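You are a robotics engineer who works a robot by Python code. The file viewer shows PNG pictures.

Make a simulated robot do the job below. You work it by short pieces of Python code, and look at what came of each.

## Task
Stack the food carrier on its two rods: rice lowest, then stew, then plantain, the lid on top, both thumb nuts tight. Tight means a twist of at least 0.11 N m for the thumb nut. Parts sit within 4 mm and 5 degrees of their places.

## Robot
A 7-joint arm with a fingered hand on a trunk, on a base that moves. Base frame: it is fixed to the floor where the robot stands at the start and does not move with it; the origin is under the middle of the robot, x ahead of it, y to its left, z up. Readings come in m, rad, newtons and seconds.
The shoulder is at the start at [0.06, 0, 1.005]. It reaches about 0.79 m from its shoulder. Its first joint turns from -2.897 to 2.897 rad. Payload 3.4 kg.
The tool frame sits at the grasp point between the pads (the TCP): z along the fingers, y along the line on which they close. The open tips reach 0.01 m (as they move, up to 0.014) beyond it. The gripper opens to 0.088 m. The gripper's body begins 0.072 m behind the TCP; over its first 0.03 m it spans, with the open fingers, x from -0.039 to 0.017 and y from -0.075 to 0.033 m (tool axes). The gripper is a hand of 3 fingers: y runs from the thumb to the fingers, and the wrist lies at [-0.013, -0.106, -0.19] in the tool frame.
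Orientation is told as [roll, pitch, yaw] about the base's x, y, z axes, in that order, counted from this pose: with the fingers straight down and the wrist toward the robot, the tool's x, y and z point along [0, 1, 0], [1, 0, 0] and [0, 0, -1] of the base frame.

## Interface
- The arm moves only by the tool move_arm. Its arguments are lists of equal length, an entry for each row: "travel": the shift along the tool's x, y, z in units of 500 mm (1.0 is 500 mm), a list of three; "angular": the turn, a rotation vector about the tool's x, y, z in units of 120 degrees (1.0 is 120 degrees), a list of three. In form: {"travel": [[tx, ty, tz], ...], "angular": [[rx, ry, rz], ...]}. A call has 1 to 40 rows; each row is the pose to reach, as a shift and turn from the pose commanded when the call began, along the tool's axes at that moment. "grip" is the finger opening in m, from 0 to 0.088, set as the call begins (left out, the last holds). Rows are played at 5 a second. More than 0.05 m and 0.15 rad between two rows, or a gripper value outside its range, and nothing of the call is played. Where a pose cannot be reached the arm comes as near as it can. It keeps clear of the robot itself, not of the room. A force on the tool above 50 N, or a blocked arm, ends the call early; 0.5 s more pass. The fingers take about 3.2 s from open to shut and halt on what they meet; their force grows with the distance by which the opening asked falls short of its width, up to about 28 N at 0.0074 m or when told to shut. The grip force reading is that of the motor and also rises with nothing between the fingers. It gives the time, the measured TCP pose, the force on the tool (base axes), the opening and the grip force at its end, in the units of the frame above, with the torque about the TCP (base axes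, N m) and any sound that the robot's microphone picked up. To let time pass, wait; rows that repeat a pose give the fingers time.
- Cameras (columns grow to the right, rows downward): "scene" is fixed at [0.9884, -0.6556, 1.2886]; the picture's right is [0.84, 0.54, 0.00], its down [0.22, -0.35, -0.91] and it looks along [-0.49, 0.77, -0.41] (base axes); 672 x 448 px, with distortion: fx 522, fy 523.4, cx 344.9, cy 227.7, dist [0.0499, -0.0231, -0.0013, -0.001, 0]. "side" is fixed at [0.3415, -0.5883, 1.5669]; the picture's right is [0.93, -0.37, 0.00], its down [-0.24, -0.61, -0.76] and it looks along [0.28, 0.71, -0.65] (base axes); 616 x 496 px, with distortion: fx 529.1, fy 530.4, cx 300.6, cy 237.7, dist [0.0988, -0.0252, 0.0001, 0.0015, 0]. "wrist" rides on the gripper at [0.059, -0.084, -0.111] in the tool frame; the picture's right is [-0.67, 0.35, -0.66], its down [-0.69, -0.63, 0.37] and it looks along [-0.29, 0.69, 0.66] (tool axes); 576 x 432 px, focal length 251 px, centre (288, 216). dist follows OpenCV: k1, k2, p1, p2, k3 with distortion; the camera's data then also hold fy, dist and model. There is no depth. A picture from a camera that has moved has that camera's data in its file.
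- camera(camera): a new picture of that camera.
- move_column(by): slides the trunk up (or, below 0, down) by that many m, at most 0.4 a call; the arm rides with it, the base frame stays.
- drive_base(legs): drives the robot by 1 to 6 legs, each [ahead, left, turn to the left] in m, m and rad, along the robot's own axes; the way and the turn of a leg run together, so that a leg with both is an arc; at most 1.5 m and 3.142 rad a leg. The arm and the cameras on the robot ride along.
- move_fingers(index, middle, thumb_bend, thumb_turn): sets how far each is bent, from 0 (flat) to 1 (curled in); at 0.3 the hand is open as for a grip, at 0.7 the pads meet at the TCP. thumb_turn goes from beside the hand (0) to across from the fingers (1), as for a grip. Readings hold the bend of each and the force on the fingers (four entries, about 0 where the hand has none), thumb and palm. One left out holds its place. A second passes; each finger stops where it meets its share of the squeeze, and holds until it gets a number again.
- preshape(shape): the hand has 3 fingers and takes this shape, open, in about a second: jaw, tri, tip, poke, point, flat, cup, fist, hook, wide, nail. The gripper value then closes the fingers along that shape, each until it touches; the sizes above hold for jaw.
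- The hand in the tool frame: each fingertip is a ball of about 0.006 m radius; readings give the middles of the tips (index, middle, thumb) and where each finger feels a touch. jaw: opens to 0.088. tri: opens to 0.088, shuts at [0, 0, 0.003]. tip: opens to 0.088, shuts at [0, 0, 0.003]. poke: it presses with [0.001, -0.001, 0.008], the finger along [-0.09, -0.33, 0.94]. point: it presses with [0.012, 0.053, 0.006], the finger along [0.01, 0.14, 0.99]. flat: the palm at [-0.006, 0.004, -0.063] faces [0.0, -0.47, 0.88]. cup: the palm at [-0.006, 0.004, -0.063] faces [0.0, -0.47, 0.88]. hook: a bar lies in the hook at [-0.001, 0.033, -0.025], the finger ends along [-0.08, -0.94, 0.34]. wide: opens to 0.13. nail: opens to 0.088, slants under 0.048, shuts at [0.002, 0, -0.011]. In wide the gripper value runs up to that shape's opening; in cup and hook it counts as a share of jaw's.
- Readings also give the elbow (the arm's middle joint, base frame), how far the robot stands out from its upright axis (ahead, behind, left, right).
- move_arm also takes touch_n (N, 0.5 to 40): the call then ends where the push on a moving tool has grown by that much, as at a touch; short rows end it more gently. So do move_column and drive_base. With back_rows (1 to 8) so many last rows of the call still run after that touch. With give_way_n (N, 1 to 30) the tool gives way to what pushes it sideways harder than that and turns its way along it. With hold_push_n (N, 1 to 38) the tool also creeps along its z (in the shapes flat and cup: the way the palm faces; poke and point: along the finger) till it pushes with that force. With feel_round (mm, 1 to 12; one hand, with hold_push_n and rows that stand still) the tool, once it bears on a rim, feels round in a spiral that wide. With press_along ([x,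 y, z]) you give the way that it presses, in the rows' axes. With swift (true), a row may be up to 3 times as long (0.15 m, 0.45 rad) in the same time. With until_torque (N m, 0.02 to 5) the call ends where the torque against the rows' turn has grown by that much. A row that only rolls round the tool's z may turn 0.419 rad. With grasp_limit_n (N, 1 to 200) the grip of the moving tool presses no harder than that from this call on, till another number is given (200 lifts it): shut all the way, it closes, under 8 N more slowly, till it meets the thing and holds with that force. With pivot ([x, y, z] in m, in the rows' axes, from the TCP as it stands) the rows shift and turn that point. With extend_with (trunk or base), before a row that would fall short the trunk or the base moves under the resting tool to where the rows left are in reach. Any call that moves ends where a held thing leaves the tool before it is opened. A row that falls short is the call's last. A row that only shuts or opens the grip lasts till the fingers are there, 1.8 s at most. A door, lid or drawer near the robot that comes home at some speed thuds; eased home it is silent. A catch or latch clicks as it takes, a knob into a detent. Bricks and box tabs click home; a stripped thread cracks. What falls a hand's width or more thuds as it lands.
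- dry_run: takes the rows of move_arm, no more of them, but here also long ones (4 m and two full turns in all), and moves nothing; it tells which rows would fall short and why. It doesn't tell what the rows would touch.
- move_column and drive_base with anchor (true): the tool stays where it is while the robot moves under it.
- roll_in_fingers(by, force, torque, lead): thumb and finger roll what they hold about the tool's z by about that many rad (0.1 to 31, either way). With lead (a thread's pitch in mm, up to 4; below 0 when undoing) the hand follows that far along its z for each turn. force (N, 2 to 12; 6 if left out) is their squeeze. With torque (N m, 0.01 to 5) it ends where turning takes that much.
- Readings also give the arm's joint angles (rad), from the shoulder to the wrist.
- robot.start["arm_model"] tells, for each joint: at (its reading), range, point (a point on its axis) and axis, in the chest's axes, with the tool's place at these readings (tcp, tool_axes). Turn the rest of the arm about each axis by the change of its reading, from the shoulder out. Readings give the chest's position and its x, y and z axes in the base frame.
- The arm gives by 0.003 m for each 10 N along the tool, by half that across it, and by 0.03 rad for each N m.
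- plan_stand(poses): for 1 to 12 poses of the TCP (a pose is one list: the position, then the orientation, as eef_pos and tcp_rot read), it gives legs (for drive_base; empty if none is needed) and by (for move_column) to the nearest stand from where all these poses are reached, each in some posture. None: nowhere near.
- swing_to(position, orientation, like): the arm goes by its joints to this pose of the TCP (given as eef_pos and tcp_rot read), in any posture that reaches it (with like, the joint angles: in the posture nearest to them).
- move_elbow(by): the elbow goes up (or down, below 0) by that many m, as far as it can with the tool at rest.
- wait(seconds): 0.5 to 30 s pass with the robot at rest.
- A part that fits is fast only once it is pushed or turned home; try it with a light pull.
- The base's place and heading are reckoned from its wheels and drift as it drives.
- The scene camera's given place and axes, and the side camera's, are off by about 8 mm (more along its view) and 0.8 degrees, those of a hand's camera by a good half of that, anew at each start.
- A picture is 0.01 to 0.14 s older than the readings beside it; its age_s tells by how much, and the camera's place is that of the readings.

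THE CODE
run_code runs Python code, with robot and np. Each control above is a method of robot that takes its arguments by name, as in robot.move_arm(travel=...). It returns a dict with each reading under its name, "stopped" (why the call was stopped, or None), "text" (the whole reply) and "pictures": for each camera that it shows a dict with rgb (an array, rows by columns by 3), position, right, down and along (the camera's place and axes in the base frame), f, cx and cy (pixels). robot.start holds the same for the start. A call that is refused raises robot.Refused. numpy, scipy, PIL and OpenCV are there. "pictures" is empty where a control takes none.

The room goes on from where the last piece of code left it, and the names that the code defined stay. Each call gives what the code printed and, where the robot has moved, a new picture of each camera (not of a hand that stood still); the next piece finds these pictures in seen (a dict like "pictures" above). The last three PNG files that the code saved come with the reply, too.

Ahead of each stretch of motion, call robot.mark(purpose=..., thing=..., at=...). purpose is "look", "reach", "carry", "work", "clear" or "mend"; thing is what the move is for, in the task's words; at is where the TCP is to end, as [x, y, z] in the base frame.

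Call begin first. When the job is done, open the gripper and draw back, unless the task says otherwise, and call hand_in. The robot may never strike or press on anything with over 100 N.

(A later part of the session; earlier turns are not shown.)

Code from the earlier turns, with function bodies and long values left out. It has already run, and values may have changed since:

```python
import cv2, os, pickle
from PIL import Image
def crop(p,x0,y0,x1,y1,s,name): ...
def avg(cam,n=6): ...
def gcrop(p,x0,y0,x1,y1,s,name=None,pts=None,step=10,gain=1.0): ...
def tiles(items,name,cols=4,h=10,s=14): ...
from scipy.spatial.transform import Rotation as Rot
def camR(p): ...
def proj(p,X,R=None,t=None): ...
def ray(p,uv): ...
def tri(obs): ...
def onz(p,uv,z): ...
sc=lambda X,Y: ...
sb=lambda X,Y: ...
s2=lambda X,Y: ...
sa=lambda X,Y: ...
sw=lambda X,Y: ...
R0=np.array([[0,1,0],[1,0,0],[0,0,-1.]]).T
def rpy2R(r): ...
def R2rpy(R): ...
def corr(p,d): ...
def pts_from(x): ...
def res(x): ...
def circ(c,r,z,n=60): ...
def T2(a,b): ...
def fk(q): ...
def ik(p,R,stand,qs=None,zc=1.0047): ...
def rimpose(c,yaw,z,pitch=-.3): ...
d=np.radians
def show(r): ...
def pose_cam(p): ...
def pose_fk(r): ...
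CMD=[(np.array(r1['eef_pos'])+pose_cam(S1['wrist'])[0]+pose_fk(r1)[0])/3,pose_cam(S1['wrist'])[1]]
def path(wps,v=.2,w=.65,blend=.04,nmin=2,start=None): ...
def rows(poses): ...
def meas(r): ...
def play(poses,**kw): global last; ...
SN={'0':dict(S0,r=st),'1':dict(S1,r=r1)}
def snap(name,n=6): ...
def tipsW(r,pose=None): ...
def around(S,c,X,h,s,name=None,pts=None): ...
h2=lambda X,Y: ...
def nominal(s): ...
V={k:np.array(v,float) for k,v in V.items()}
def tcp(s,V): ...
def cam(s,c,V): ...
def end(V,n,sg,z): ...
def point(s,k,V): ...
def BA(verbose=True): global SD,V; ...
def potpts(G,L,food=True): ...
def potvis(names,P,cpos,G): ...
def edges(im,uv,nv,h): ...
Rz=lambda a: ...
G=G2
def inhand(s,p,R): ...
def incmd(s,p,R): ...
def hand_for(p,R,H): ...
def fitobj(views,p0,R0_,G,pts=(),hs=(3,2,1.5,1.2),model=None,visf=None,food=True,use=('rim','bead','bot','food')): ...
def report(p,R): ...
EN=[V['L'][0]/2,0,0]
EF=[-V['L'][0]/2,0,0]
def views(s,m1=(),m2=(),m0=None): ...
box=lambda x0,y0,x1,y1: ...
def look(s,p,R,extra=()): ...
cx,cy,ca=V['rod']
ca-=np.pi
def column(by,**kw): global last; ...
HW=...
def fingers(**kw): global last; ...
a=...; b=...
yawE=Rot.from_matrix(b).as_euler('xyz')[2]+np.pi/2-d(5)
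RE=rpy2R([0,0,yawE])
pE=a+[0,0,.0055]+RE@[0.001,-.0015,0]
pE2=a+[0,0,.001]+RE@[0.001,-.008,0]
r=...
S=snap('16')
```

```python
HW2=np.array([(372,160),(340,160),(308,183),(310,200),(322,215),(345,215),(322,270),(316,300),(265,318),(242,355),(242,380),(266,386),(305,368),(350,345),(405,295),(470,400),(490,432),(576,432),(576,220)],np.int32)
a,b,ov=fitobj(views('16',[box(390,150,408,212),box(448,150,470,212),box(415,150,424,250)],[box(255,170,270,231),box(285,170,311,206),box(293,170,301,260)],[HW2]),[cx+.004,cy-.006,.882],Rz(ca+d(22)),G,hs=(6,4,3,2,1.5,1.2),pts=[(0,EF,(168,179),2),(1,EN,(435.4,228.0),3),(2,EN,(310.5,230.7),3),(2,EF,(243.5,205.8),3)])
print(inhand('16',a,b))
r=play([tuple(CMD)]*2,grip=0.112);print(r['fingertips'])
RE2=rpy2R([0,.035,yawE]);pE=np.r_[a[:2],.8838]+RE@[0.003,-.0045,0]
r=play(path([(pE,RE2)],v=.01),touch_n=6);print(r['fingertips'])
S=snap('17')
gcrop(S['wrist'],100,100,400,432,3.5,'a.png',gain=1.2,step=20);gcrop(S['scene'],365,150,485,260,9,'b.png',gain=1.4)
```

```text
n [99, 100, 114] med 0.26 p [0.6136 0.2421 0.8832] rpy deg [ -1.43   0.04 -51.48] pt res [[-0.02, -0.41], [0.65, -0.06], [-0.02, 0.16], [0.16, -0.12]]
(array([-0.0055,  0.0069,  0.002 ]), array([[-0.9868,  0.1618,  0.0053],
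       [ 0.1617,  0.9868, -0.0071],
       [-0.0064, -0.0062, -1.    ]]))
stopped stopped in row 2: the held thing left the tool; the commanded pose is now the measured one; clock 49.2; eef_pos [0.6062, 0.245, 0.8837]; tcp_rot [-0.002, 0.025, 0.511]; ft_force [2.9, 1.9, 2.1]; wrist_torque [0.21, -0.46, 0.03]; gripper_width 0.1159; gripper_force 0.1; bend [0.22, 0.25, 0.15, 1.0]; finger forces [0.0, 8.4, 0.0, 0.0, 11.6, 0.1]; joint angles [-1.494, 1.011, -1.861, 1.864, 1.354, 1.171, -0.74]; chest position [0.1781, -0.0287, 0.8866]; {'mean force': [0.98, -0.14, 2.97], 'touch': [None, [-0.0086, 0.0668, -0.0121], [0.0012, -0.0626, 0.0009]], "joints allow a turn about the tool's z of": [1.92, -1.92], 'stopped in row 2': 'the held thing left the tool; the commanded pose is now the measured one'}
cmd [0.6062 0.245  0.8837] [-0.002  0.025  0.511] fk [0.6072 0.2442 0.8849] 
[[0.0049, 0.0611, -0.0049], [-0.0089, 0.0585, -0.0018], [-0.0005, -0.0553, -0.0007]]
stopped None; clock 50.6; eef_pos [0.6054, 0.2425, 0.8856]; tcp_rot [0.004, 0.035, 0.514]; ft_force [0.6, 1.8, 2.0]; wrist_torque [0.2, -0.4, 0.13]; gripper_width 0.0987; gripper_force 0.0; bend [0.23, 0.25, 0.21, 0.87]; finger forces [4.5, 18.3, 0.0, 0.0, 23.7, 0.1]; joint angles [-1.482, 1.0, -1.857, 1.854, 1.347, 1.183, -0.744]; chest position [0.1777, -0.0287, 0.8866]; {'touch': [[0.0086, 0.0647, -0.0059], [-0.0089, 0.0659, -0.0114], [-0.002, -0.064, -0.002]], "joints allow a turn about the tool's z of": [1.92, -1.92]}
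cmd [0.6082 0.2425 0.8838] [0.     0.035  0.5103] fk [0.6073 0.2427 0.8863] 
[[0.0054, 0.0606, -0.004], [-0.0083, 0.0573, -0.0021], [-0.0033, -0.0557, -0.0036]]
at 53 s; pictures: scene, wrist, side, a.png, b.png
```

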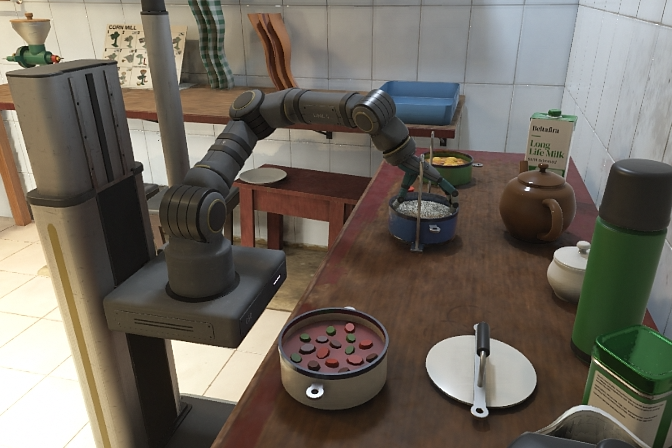

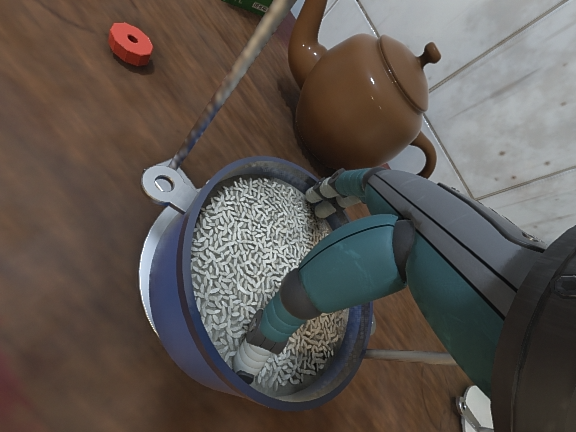

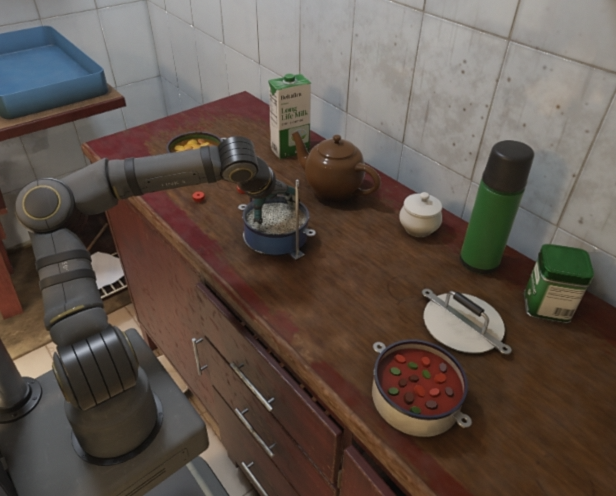

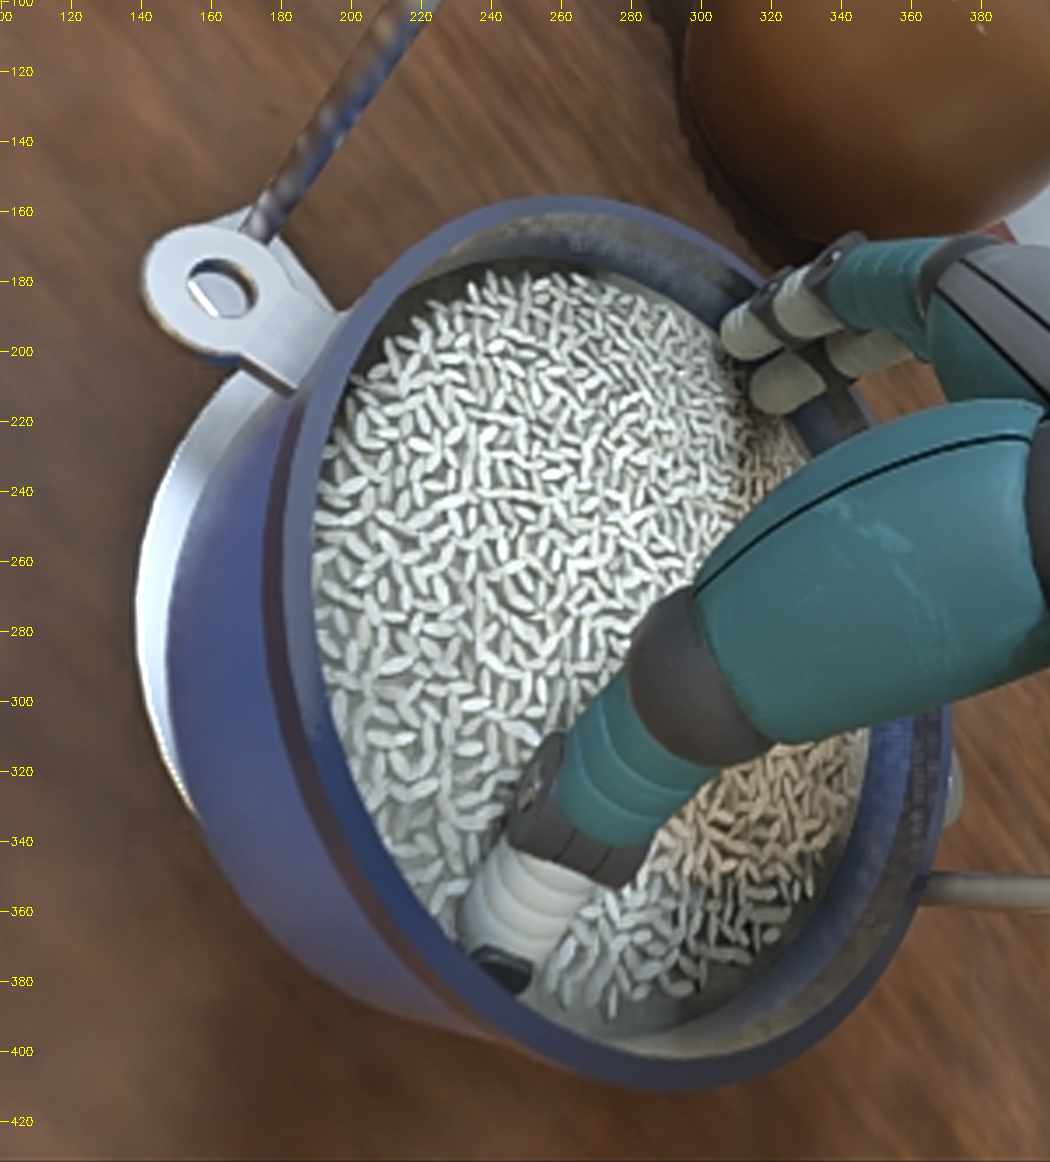

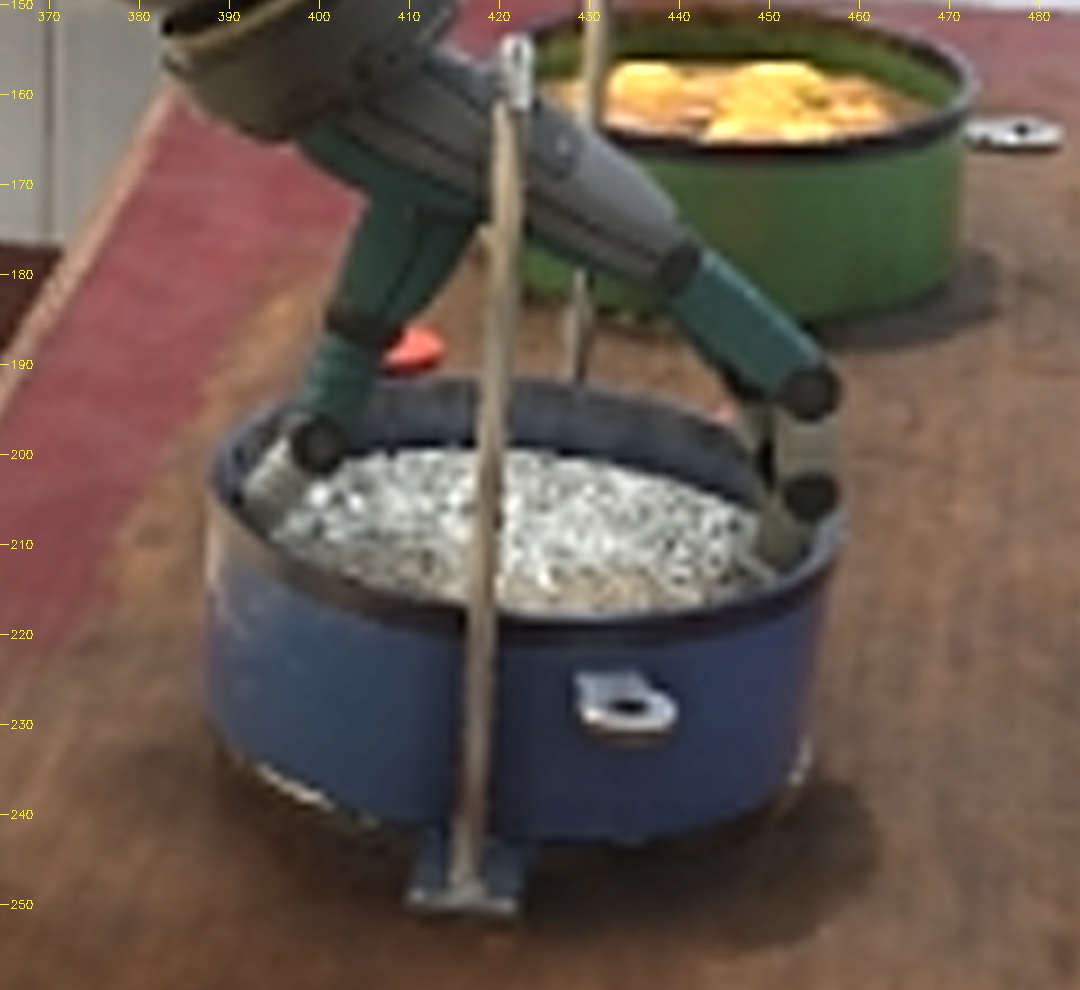

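```python
r=play([(pE-[0,0,z],RE2) for z in(.001,.0015,.0015,.0015)],grip=0.122);print(r['fingertips'])
S=snap('18')
gcrop(S['wrist'],100,100,400,432,3.5,'a.png',gain=1.2,step=20);gcrop(S['scene'],365,150,485,260,9,'b.png',gain=1.4)
```

```text
stopped None; clock 61.0; eef_pos [0.6079, 0.2414, 0.8853]; tcp_rot [0.002, 0.045, 0.506]; ft_force [-1.7, -2.0, 2.2]; wrist_torque [0.01, -0.16, -0.09]; gripper_width 0.1034; gripper_force 0.0; bend [0.17, 0.19, 0.32, 0.86]; finger forces [9.0, 29.1, 0.0, 0.1, 35.0, 0.0]; joint angles [-1.475, 1.004, -1.854, 1.85, 1.34, 1.187, -0.735]; chest position [0.1776, -0.0292, 0.8866]; {'mean force': [-1.12, -2.32, 2.76], 'touch': [[0.0075, 0.0716, -0.0068], [-0.0091, 0.0716, -0.0123], [0.0, -0.0583, 0.0019]], "joints allow a turn about the tool's z of": [1.92, -1.92]}
cmd [0.6082 0.2425 0.8823] [0.     0.035  0.5103] fk [0.6077 0.2404 0.8849] 
[[0.0048, 0.0657, -0.0086], [-0.0092, 0.0647, -0.0063], [-0.0031, -0.0498, -0.0007]]
at 64 s; pictures: scene, wrist, side, a.png, b.png
```

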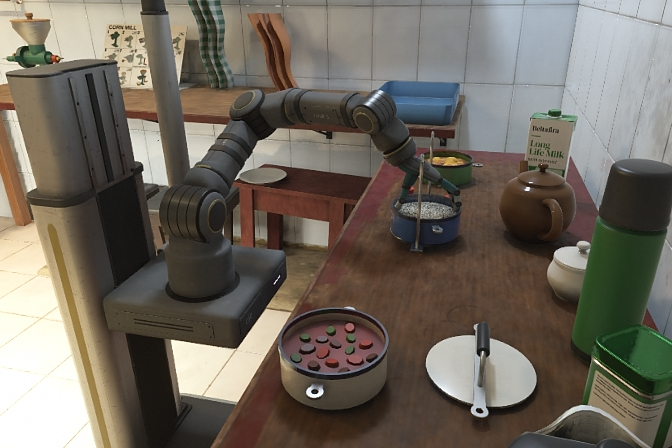

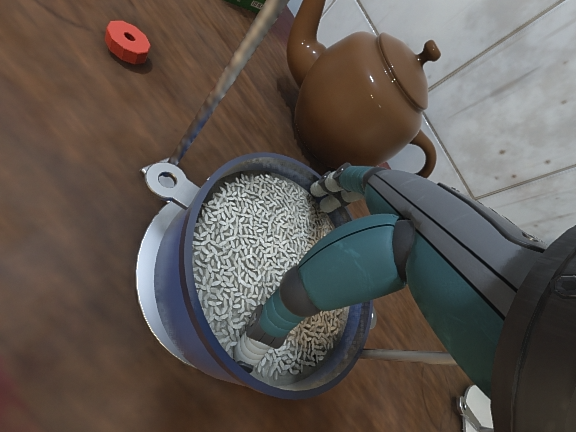

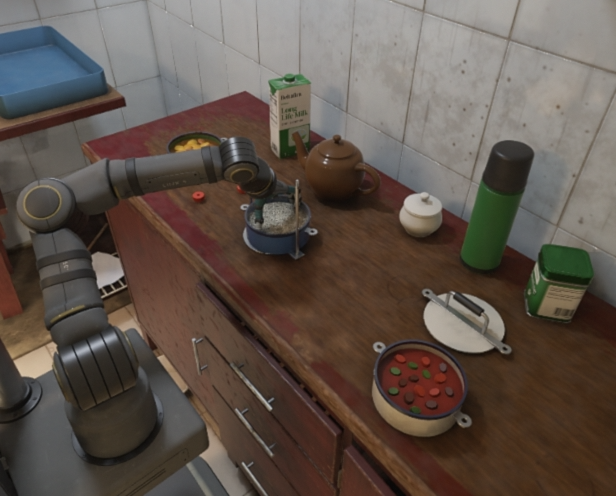

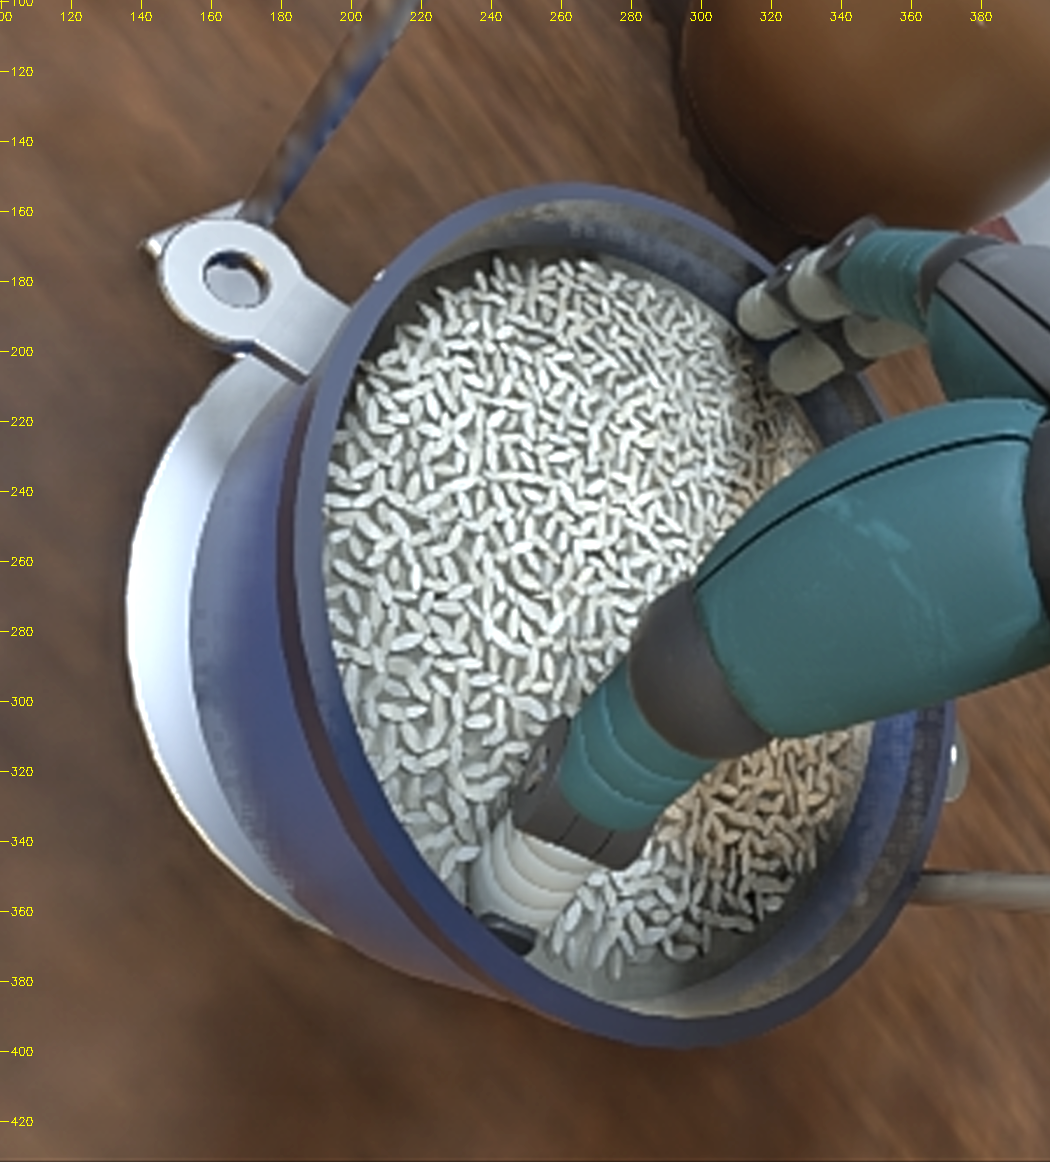

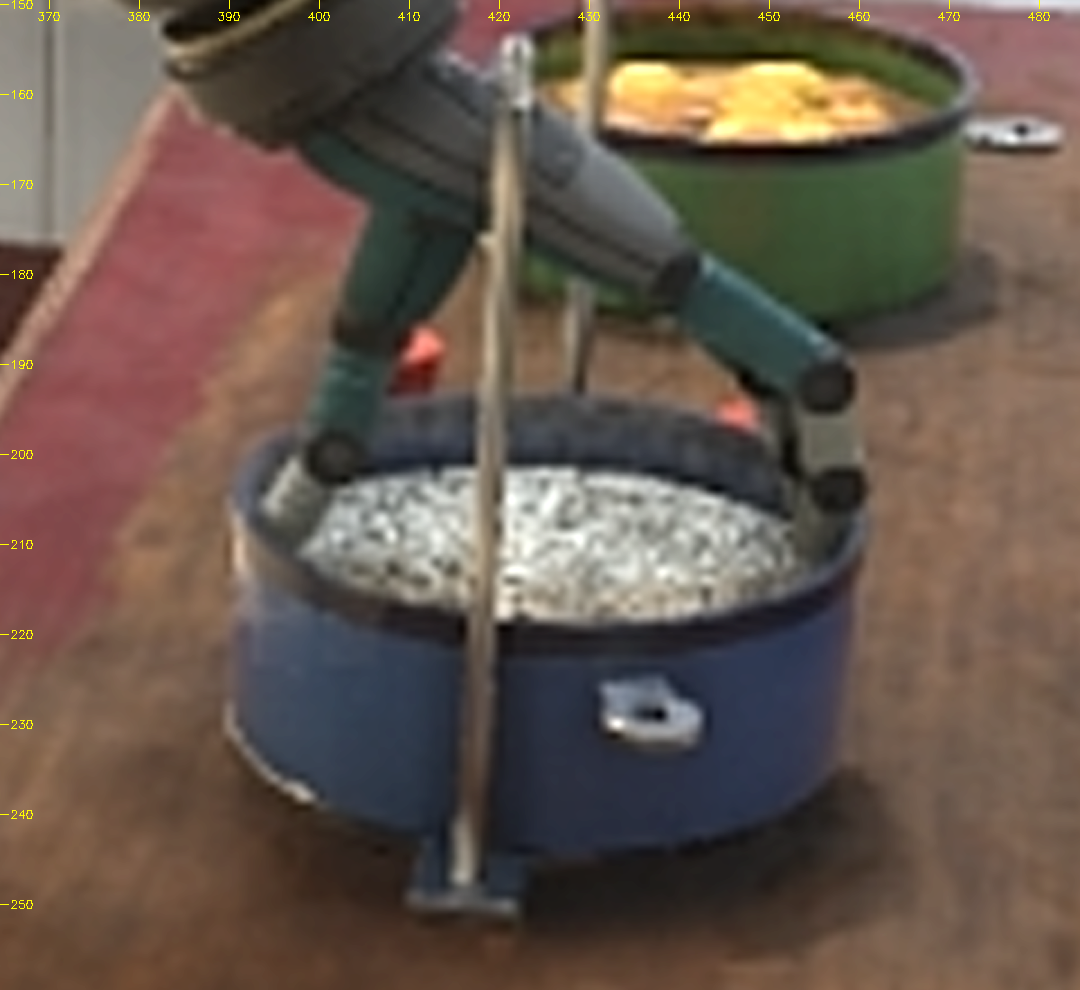

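```python
robot.mark(purpose='carry',thing='rice pot',at=[cx,cy,1.036])
r=play(path([(CMD[0]+[-.001,.001,.008],CMD[1]),(CMD[0]+[-.004,.006,.018],CMD[1])],v=.025,blend=.004));print(r['fingertips'])
S=snap('19',2)
Image.fromarray(np.hstack([gcrop(SN[s]['wrist'],120,130,400,410,2.5,gain=1.2,step=20) for s in('18','19')])).save('a.png');gcrop(S['scene'],365,150,485,260,9,'b.png',gain=1.4)
```

```text
stopped None; clock 65.8; eef_pos [0.6036, 0.2466, 0.9002]; tcp_rot [0.005, 0.05, 0.509]; ft_force [0.5, 0.1, -3.5]; wrist_torque [-0.01, 0.06, 0.02]; gripper_width 0.1047; gripper_force 0.0; bend [0.17, 0.19, 0.32, 0.85]; finger forces [7.8, 22.4, 0.0, 0.0, 30.7, 0.0]; joint angles [-1.478, 0.99, -1.876, 1.803, 1.306, 1.222, -0.695]; chest position [0.1781, -0.0287, 0.8866]; {'touch': [[0.0103, 0.0722, -0.0103], [-0.0097, 0.0713, -0.0082], [-0.0005, -0.0582, 0.0016]], "joints allow a turn about the tool's z of": [1.92, -1.92]}
cmd [0.6042 0.2485 0.9003] [0.     0.035  0.5103] fk [0.6047 0.2471 0.9002] 
[[0.0064, 0.0665, -0.0096], [-0.0103, 0.0662, -0.0069], [-0.0018, -0.0504, -0.0006]]
at 67 s; pictures: scene, wrist, side, a.png, b.png
```

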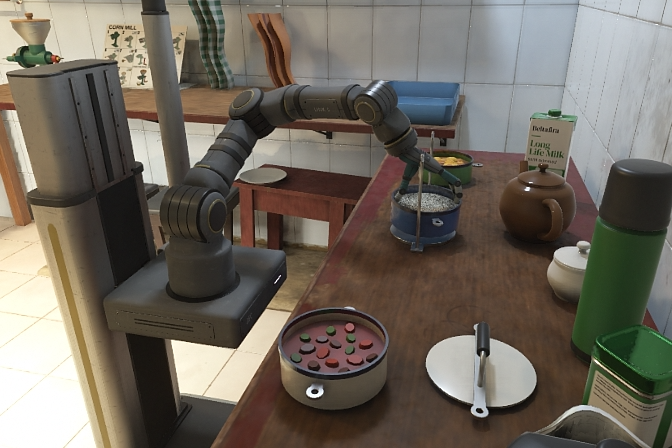

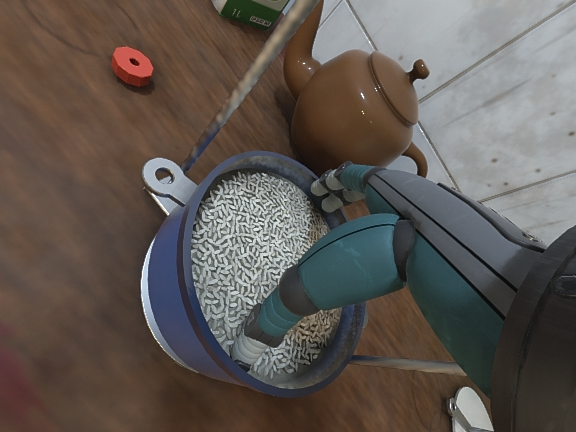

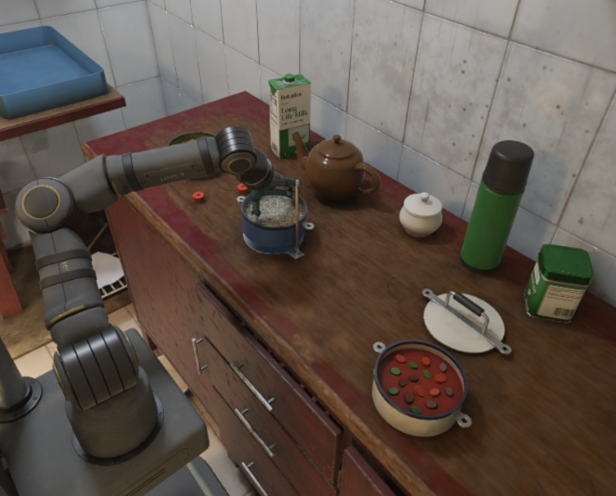

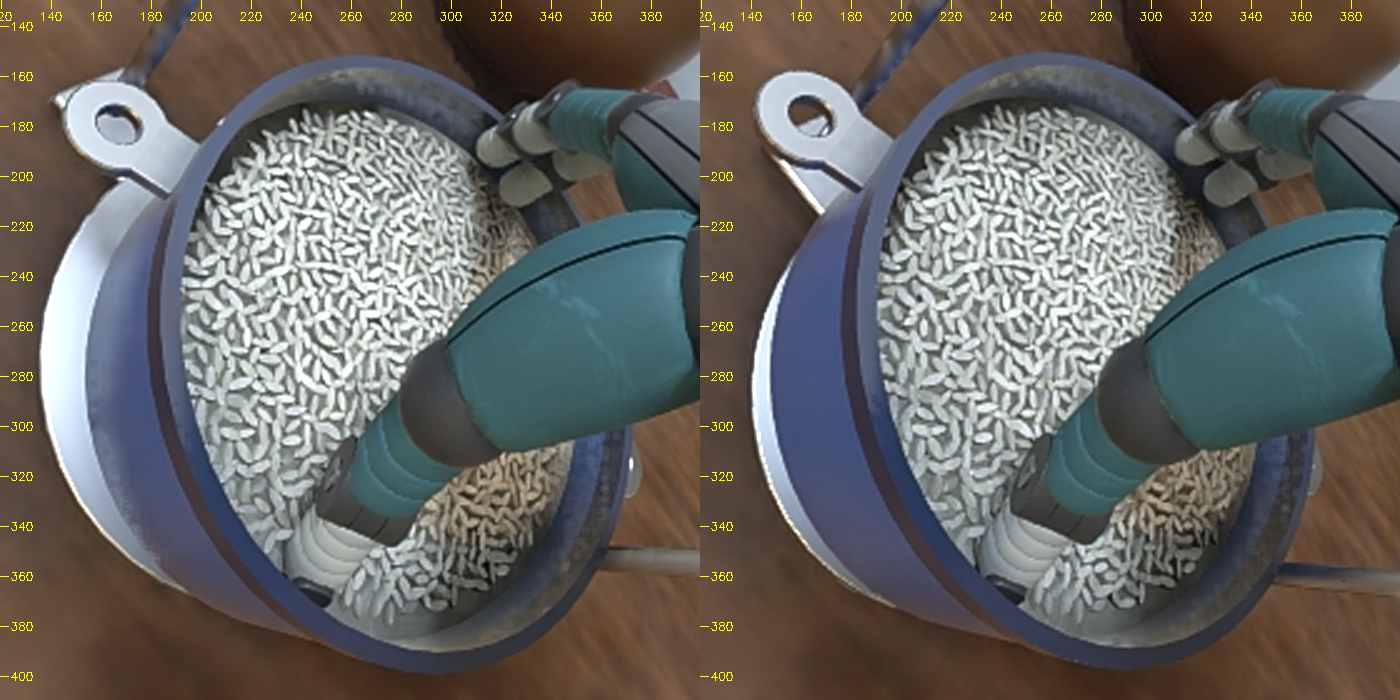

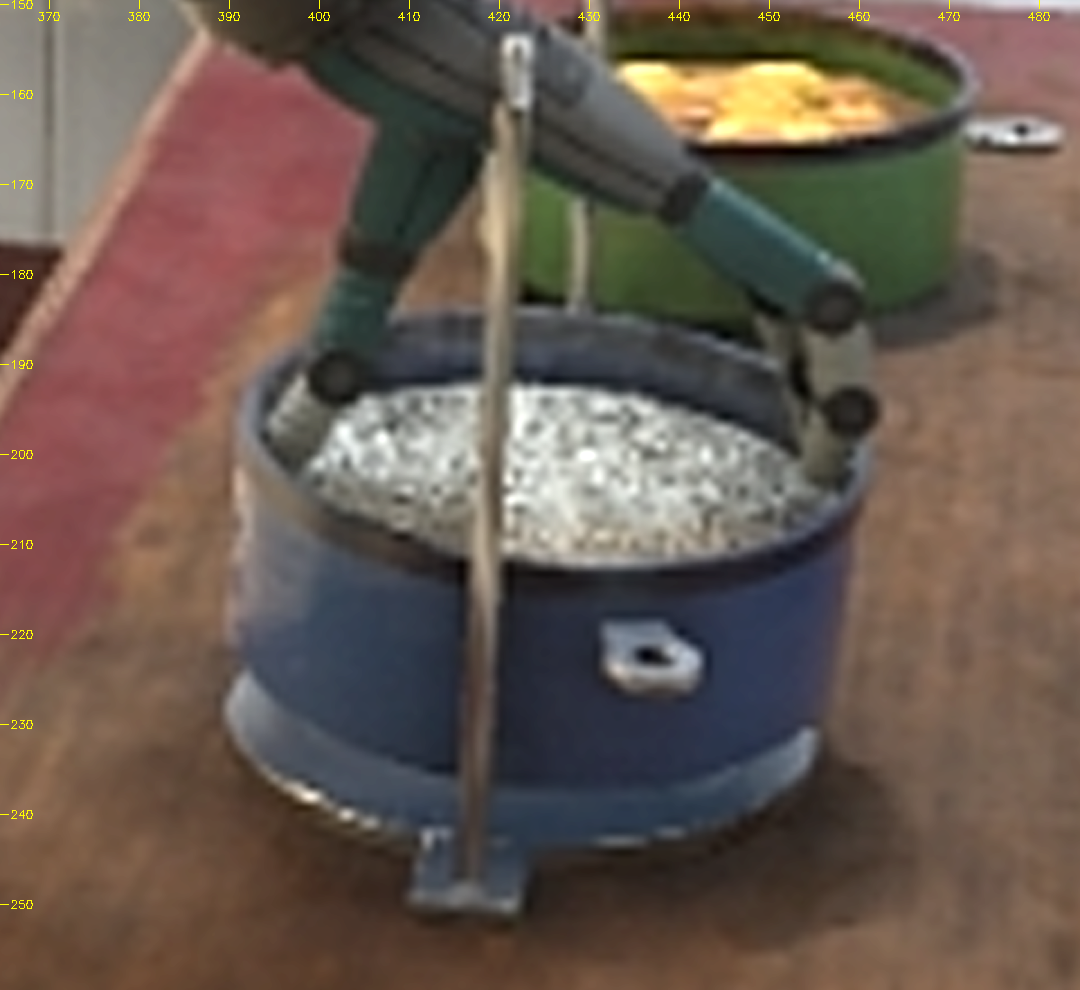

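```python
HW3=np.array([(372,160),(340,160),(308,183),(310,200),(322,215),(345,215),(296,262),(276,282),(245,312),(228,350),(228,372),(250,376),(290,338),(315,315),(350,306),(405,295),(470,400),(490,432),(576,432),(576,220)],np.int32)
def autohole(C,uv,R=9):
    return uv
a,b,ov=fitobj(views('19',[box(390,150,408,203),box(448,150,470,205),box(415,150,424,250)],[box(248,170,268,222),box(285,170,311,200),box(293,170,301,260)],[HW3]),[cx+.004,cy-.002,.898],Rz(ca+d(22)),G,hs=(6,4,3,2,1.5,1.2),pts=[(0,EF,(163.6,175.6),2),(1,EN,(436.7,222.2),3)])
def depth(s,a,b):
    h=inhand(s,a,b);r=SN[s]['r']
    print('in hand',h[0],Rot.from_matrix(R0@h[1]).as_euler('xyz',degrees=True),'tip depth',[round((G['zr']-(h[1].T@(np.array(t)-h[0]))[2])*1e3,1) for t in r['fingertips']],'touch depth',[None if t is None else round((G['zr']-(h[1].T@(np.array(t)-h[0]))[2])*1e3,1) for t in r.get('touch',[])])
depth('19',a,b)
r=robot.wait(seconds=1.5);show(r);last=r;S=snap('20',2)
def flow(s1,s2,c=(250,240),h=35):
    g=lambda s:cv2.cvtColor(SN[s]['wrist']['f32'],cv2.COLOR_RGB2GRAY)[c[1]-h:c[1]+h,c[0]-h:c[0]+h]
    return np.round(cv2.phaseCorrelate(g(s1),g(s2),cv2.createHanningWindow((2*h,2*h),cv2.CV_32F))[0],2)
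print(flow('19','20',(270,205),20),flow('19','20',(222,290),20))
Image.fromarray(np.hstack([gcrop(SN[s]['wrist'],120,130,400,410,2.5,gain=1.2,step=20,pts=ov[0]) for s in('19','20')])).save('a.png');gcrop(S['scene'],365,150,485,260,9,'b.png',gain=1.4,pts=ov[1])
```

```text
n [116, 107, 108] med 0.21 p [0.6115 0.2485 0.896 ] rpy deg [ -2.     2.74 -50.31] pt res [[0.49, -0.37], [0.88, -0.17]]
in hand [-0.0031  0.0077  0.0038] [  0.8171   1.8825 -79.4412] tip depth [np.float64(-0.2), np.float64(1.9), np.float64(7.6)] touch depth [np.float64(-0.7), np.float64(0.7), np.float64(9.8)]
stopped None; clock 70.3; eef_pos [0.6038, 0.2487, 0.9001]; tcp_rot [0.005, 0.05, 0.509]; ft_force [-0.1, 0.7, -4.4]; wrist_torque [0.01, 0.02, -0.04]; gripper_width 0.1025; gripper_force 0.2; bend [0.17, 0.19, 0.32, 0.85]; finger forces [7.5, 21.6, 0.1, 0.0, 29.3, 0.0]; joint angles [-1.478, 0.99, -1.876, 1.801, 1.306, 1.223, -0.691]; chest position [0.1781, -0.0287, 0.8866]; {'mean force': [-0.01, 0.0, -4.54], 'touch': [[0.003, 0.0724, -0.0052], [-0.0095, 0.0721, -0.0081], [0.0013, -0.0583, 0.0019]]}
[-3.22  0.98] [-1.77  1.35]
at 71 s; pictures: scene, wrist, side, a.png, b.png
```

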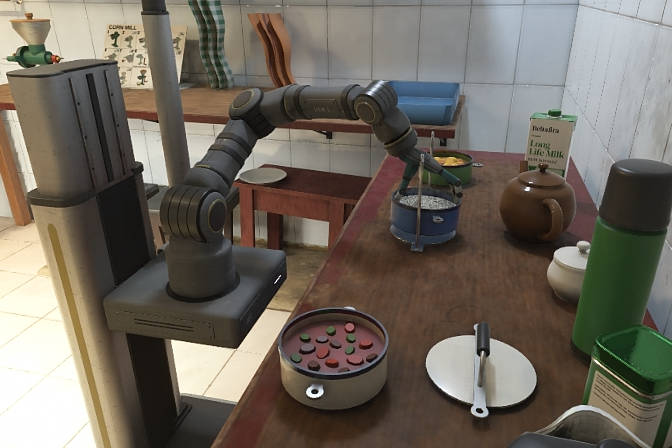

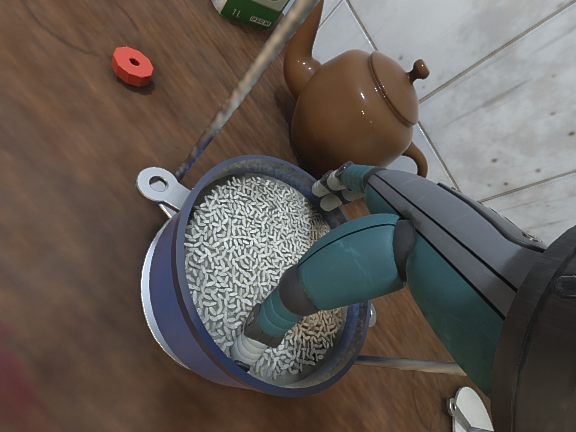

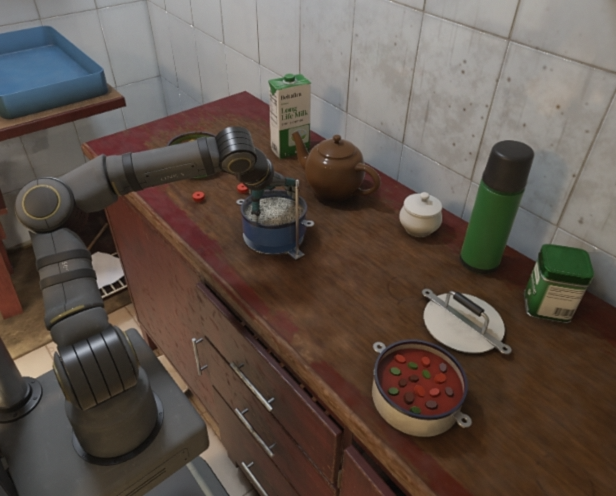

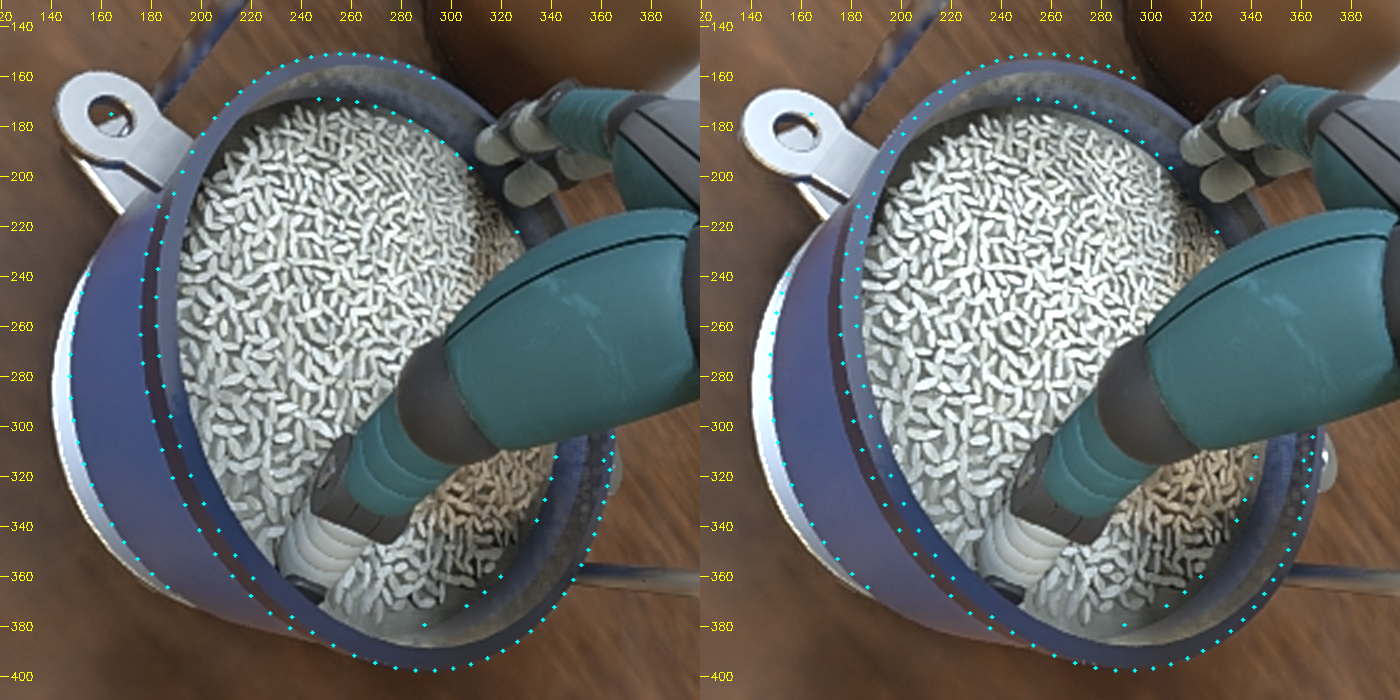

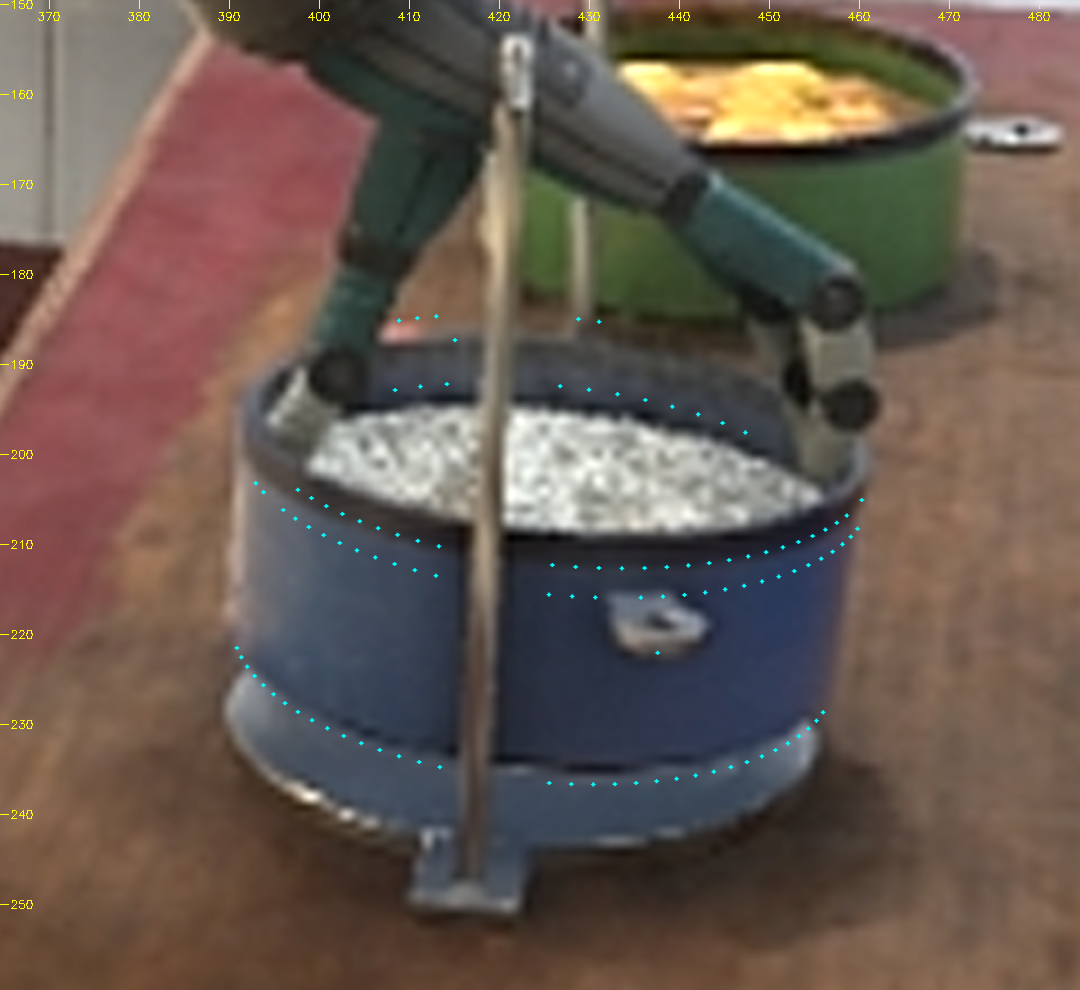

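```python
robot.mark(purpose='mend',thing='rice pot',at=[cx,cy,.886])
r=play(path([(CMD[0]+[-.003,0,-.0145],rpy2R([0,.0,yawE]))],v=.018),touch_n=6);print(r['fingertips'])
r=fingers(thumb_bend=0.5,thumb_turn=1.0)
S=snap('21',3)
gcrop(S['wrist'],100,100,400,432,3.5,'a.png',gain=1.2,step=20);gcrop(S['scene'],365,150,485,260,9,'b.png',gain=1.4)
```

```text
stopped stopped in row 7: the force on the tool changed by as much as was asked; the commanded pose now lies on the row's line, as far along as the tool got; clock 73.7; eef_pos [0.6003, 0.2467, 0.8903]; tcp_rot [-0.003, -0.001, 0.512]; ft_force [0.0, -0.5, -0.7]; wrist_torque [0.0, 0.03, -0.01]; gripper_width 0.1225; gripper_force 16.6; bend [0.24, 0.21, 0.11, 1.0]; finger forces [0.1, 0.0, 0.0, 0.0, 0.1, 0.0]; joint angles [-1.543, 1.005, -1.885, 1.89, 1.354, 1.147, -0.735]; chest position [0.1778, -0.0289, 0.8866]; {"joints allow a turn about the tool's z of": [1.92, -2.094], 'stopped in row 7': "the force on the tool changed by as much as was asked; the commanded pose now lies on the row's line, as far along as the tool got"}
cmd [0.6003 0.2467 0.8903] [-0.003 -0.001  0.512] fk [0.601  0.2485 0.8907] 
[[0.0038, 0.0603, -0.0057], [-0.0101, 0.0642, -0.0068], [-0.0006, -0.0528, -0.0013]]
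stopped None; clock 75.0; eef_pos [0.6009, 0.2474, 0.8898]; tcp_rot [0.003, 0.019, 0.508]; ft_force [0.5, -0.3, 0.1]; wrist_torque [0.01, -0.01, 0.01]; gripper_width 0.0707; gripper_force 0.2; bend [0.28, 0.24, 0.38, 0.99]; finger forces [0.0, 0.1, 0.1, 0.1, 0.0, 0.0]; joint angles [-1.527, 1.002, -1.876, 1.874, 1.34, 1.164, -0.724]; chest position [0.1778, -0.0288, 0.8866]; {'mean force': [0.16, 0.1, -0.19]}
[[0.0044, 0.0562, -0.0043], [-0.01, 0.0603, -0.0056], [0.0004, -0.03, 0.0034]]
at 75 s; pictures: scene, wrist, side, a.png, b.png
```

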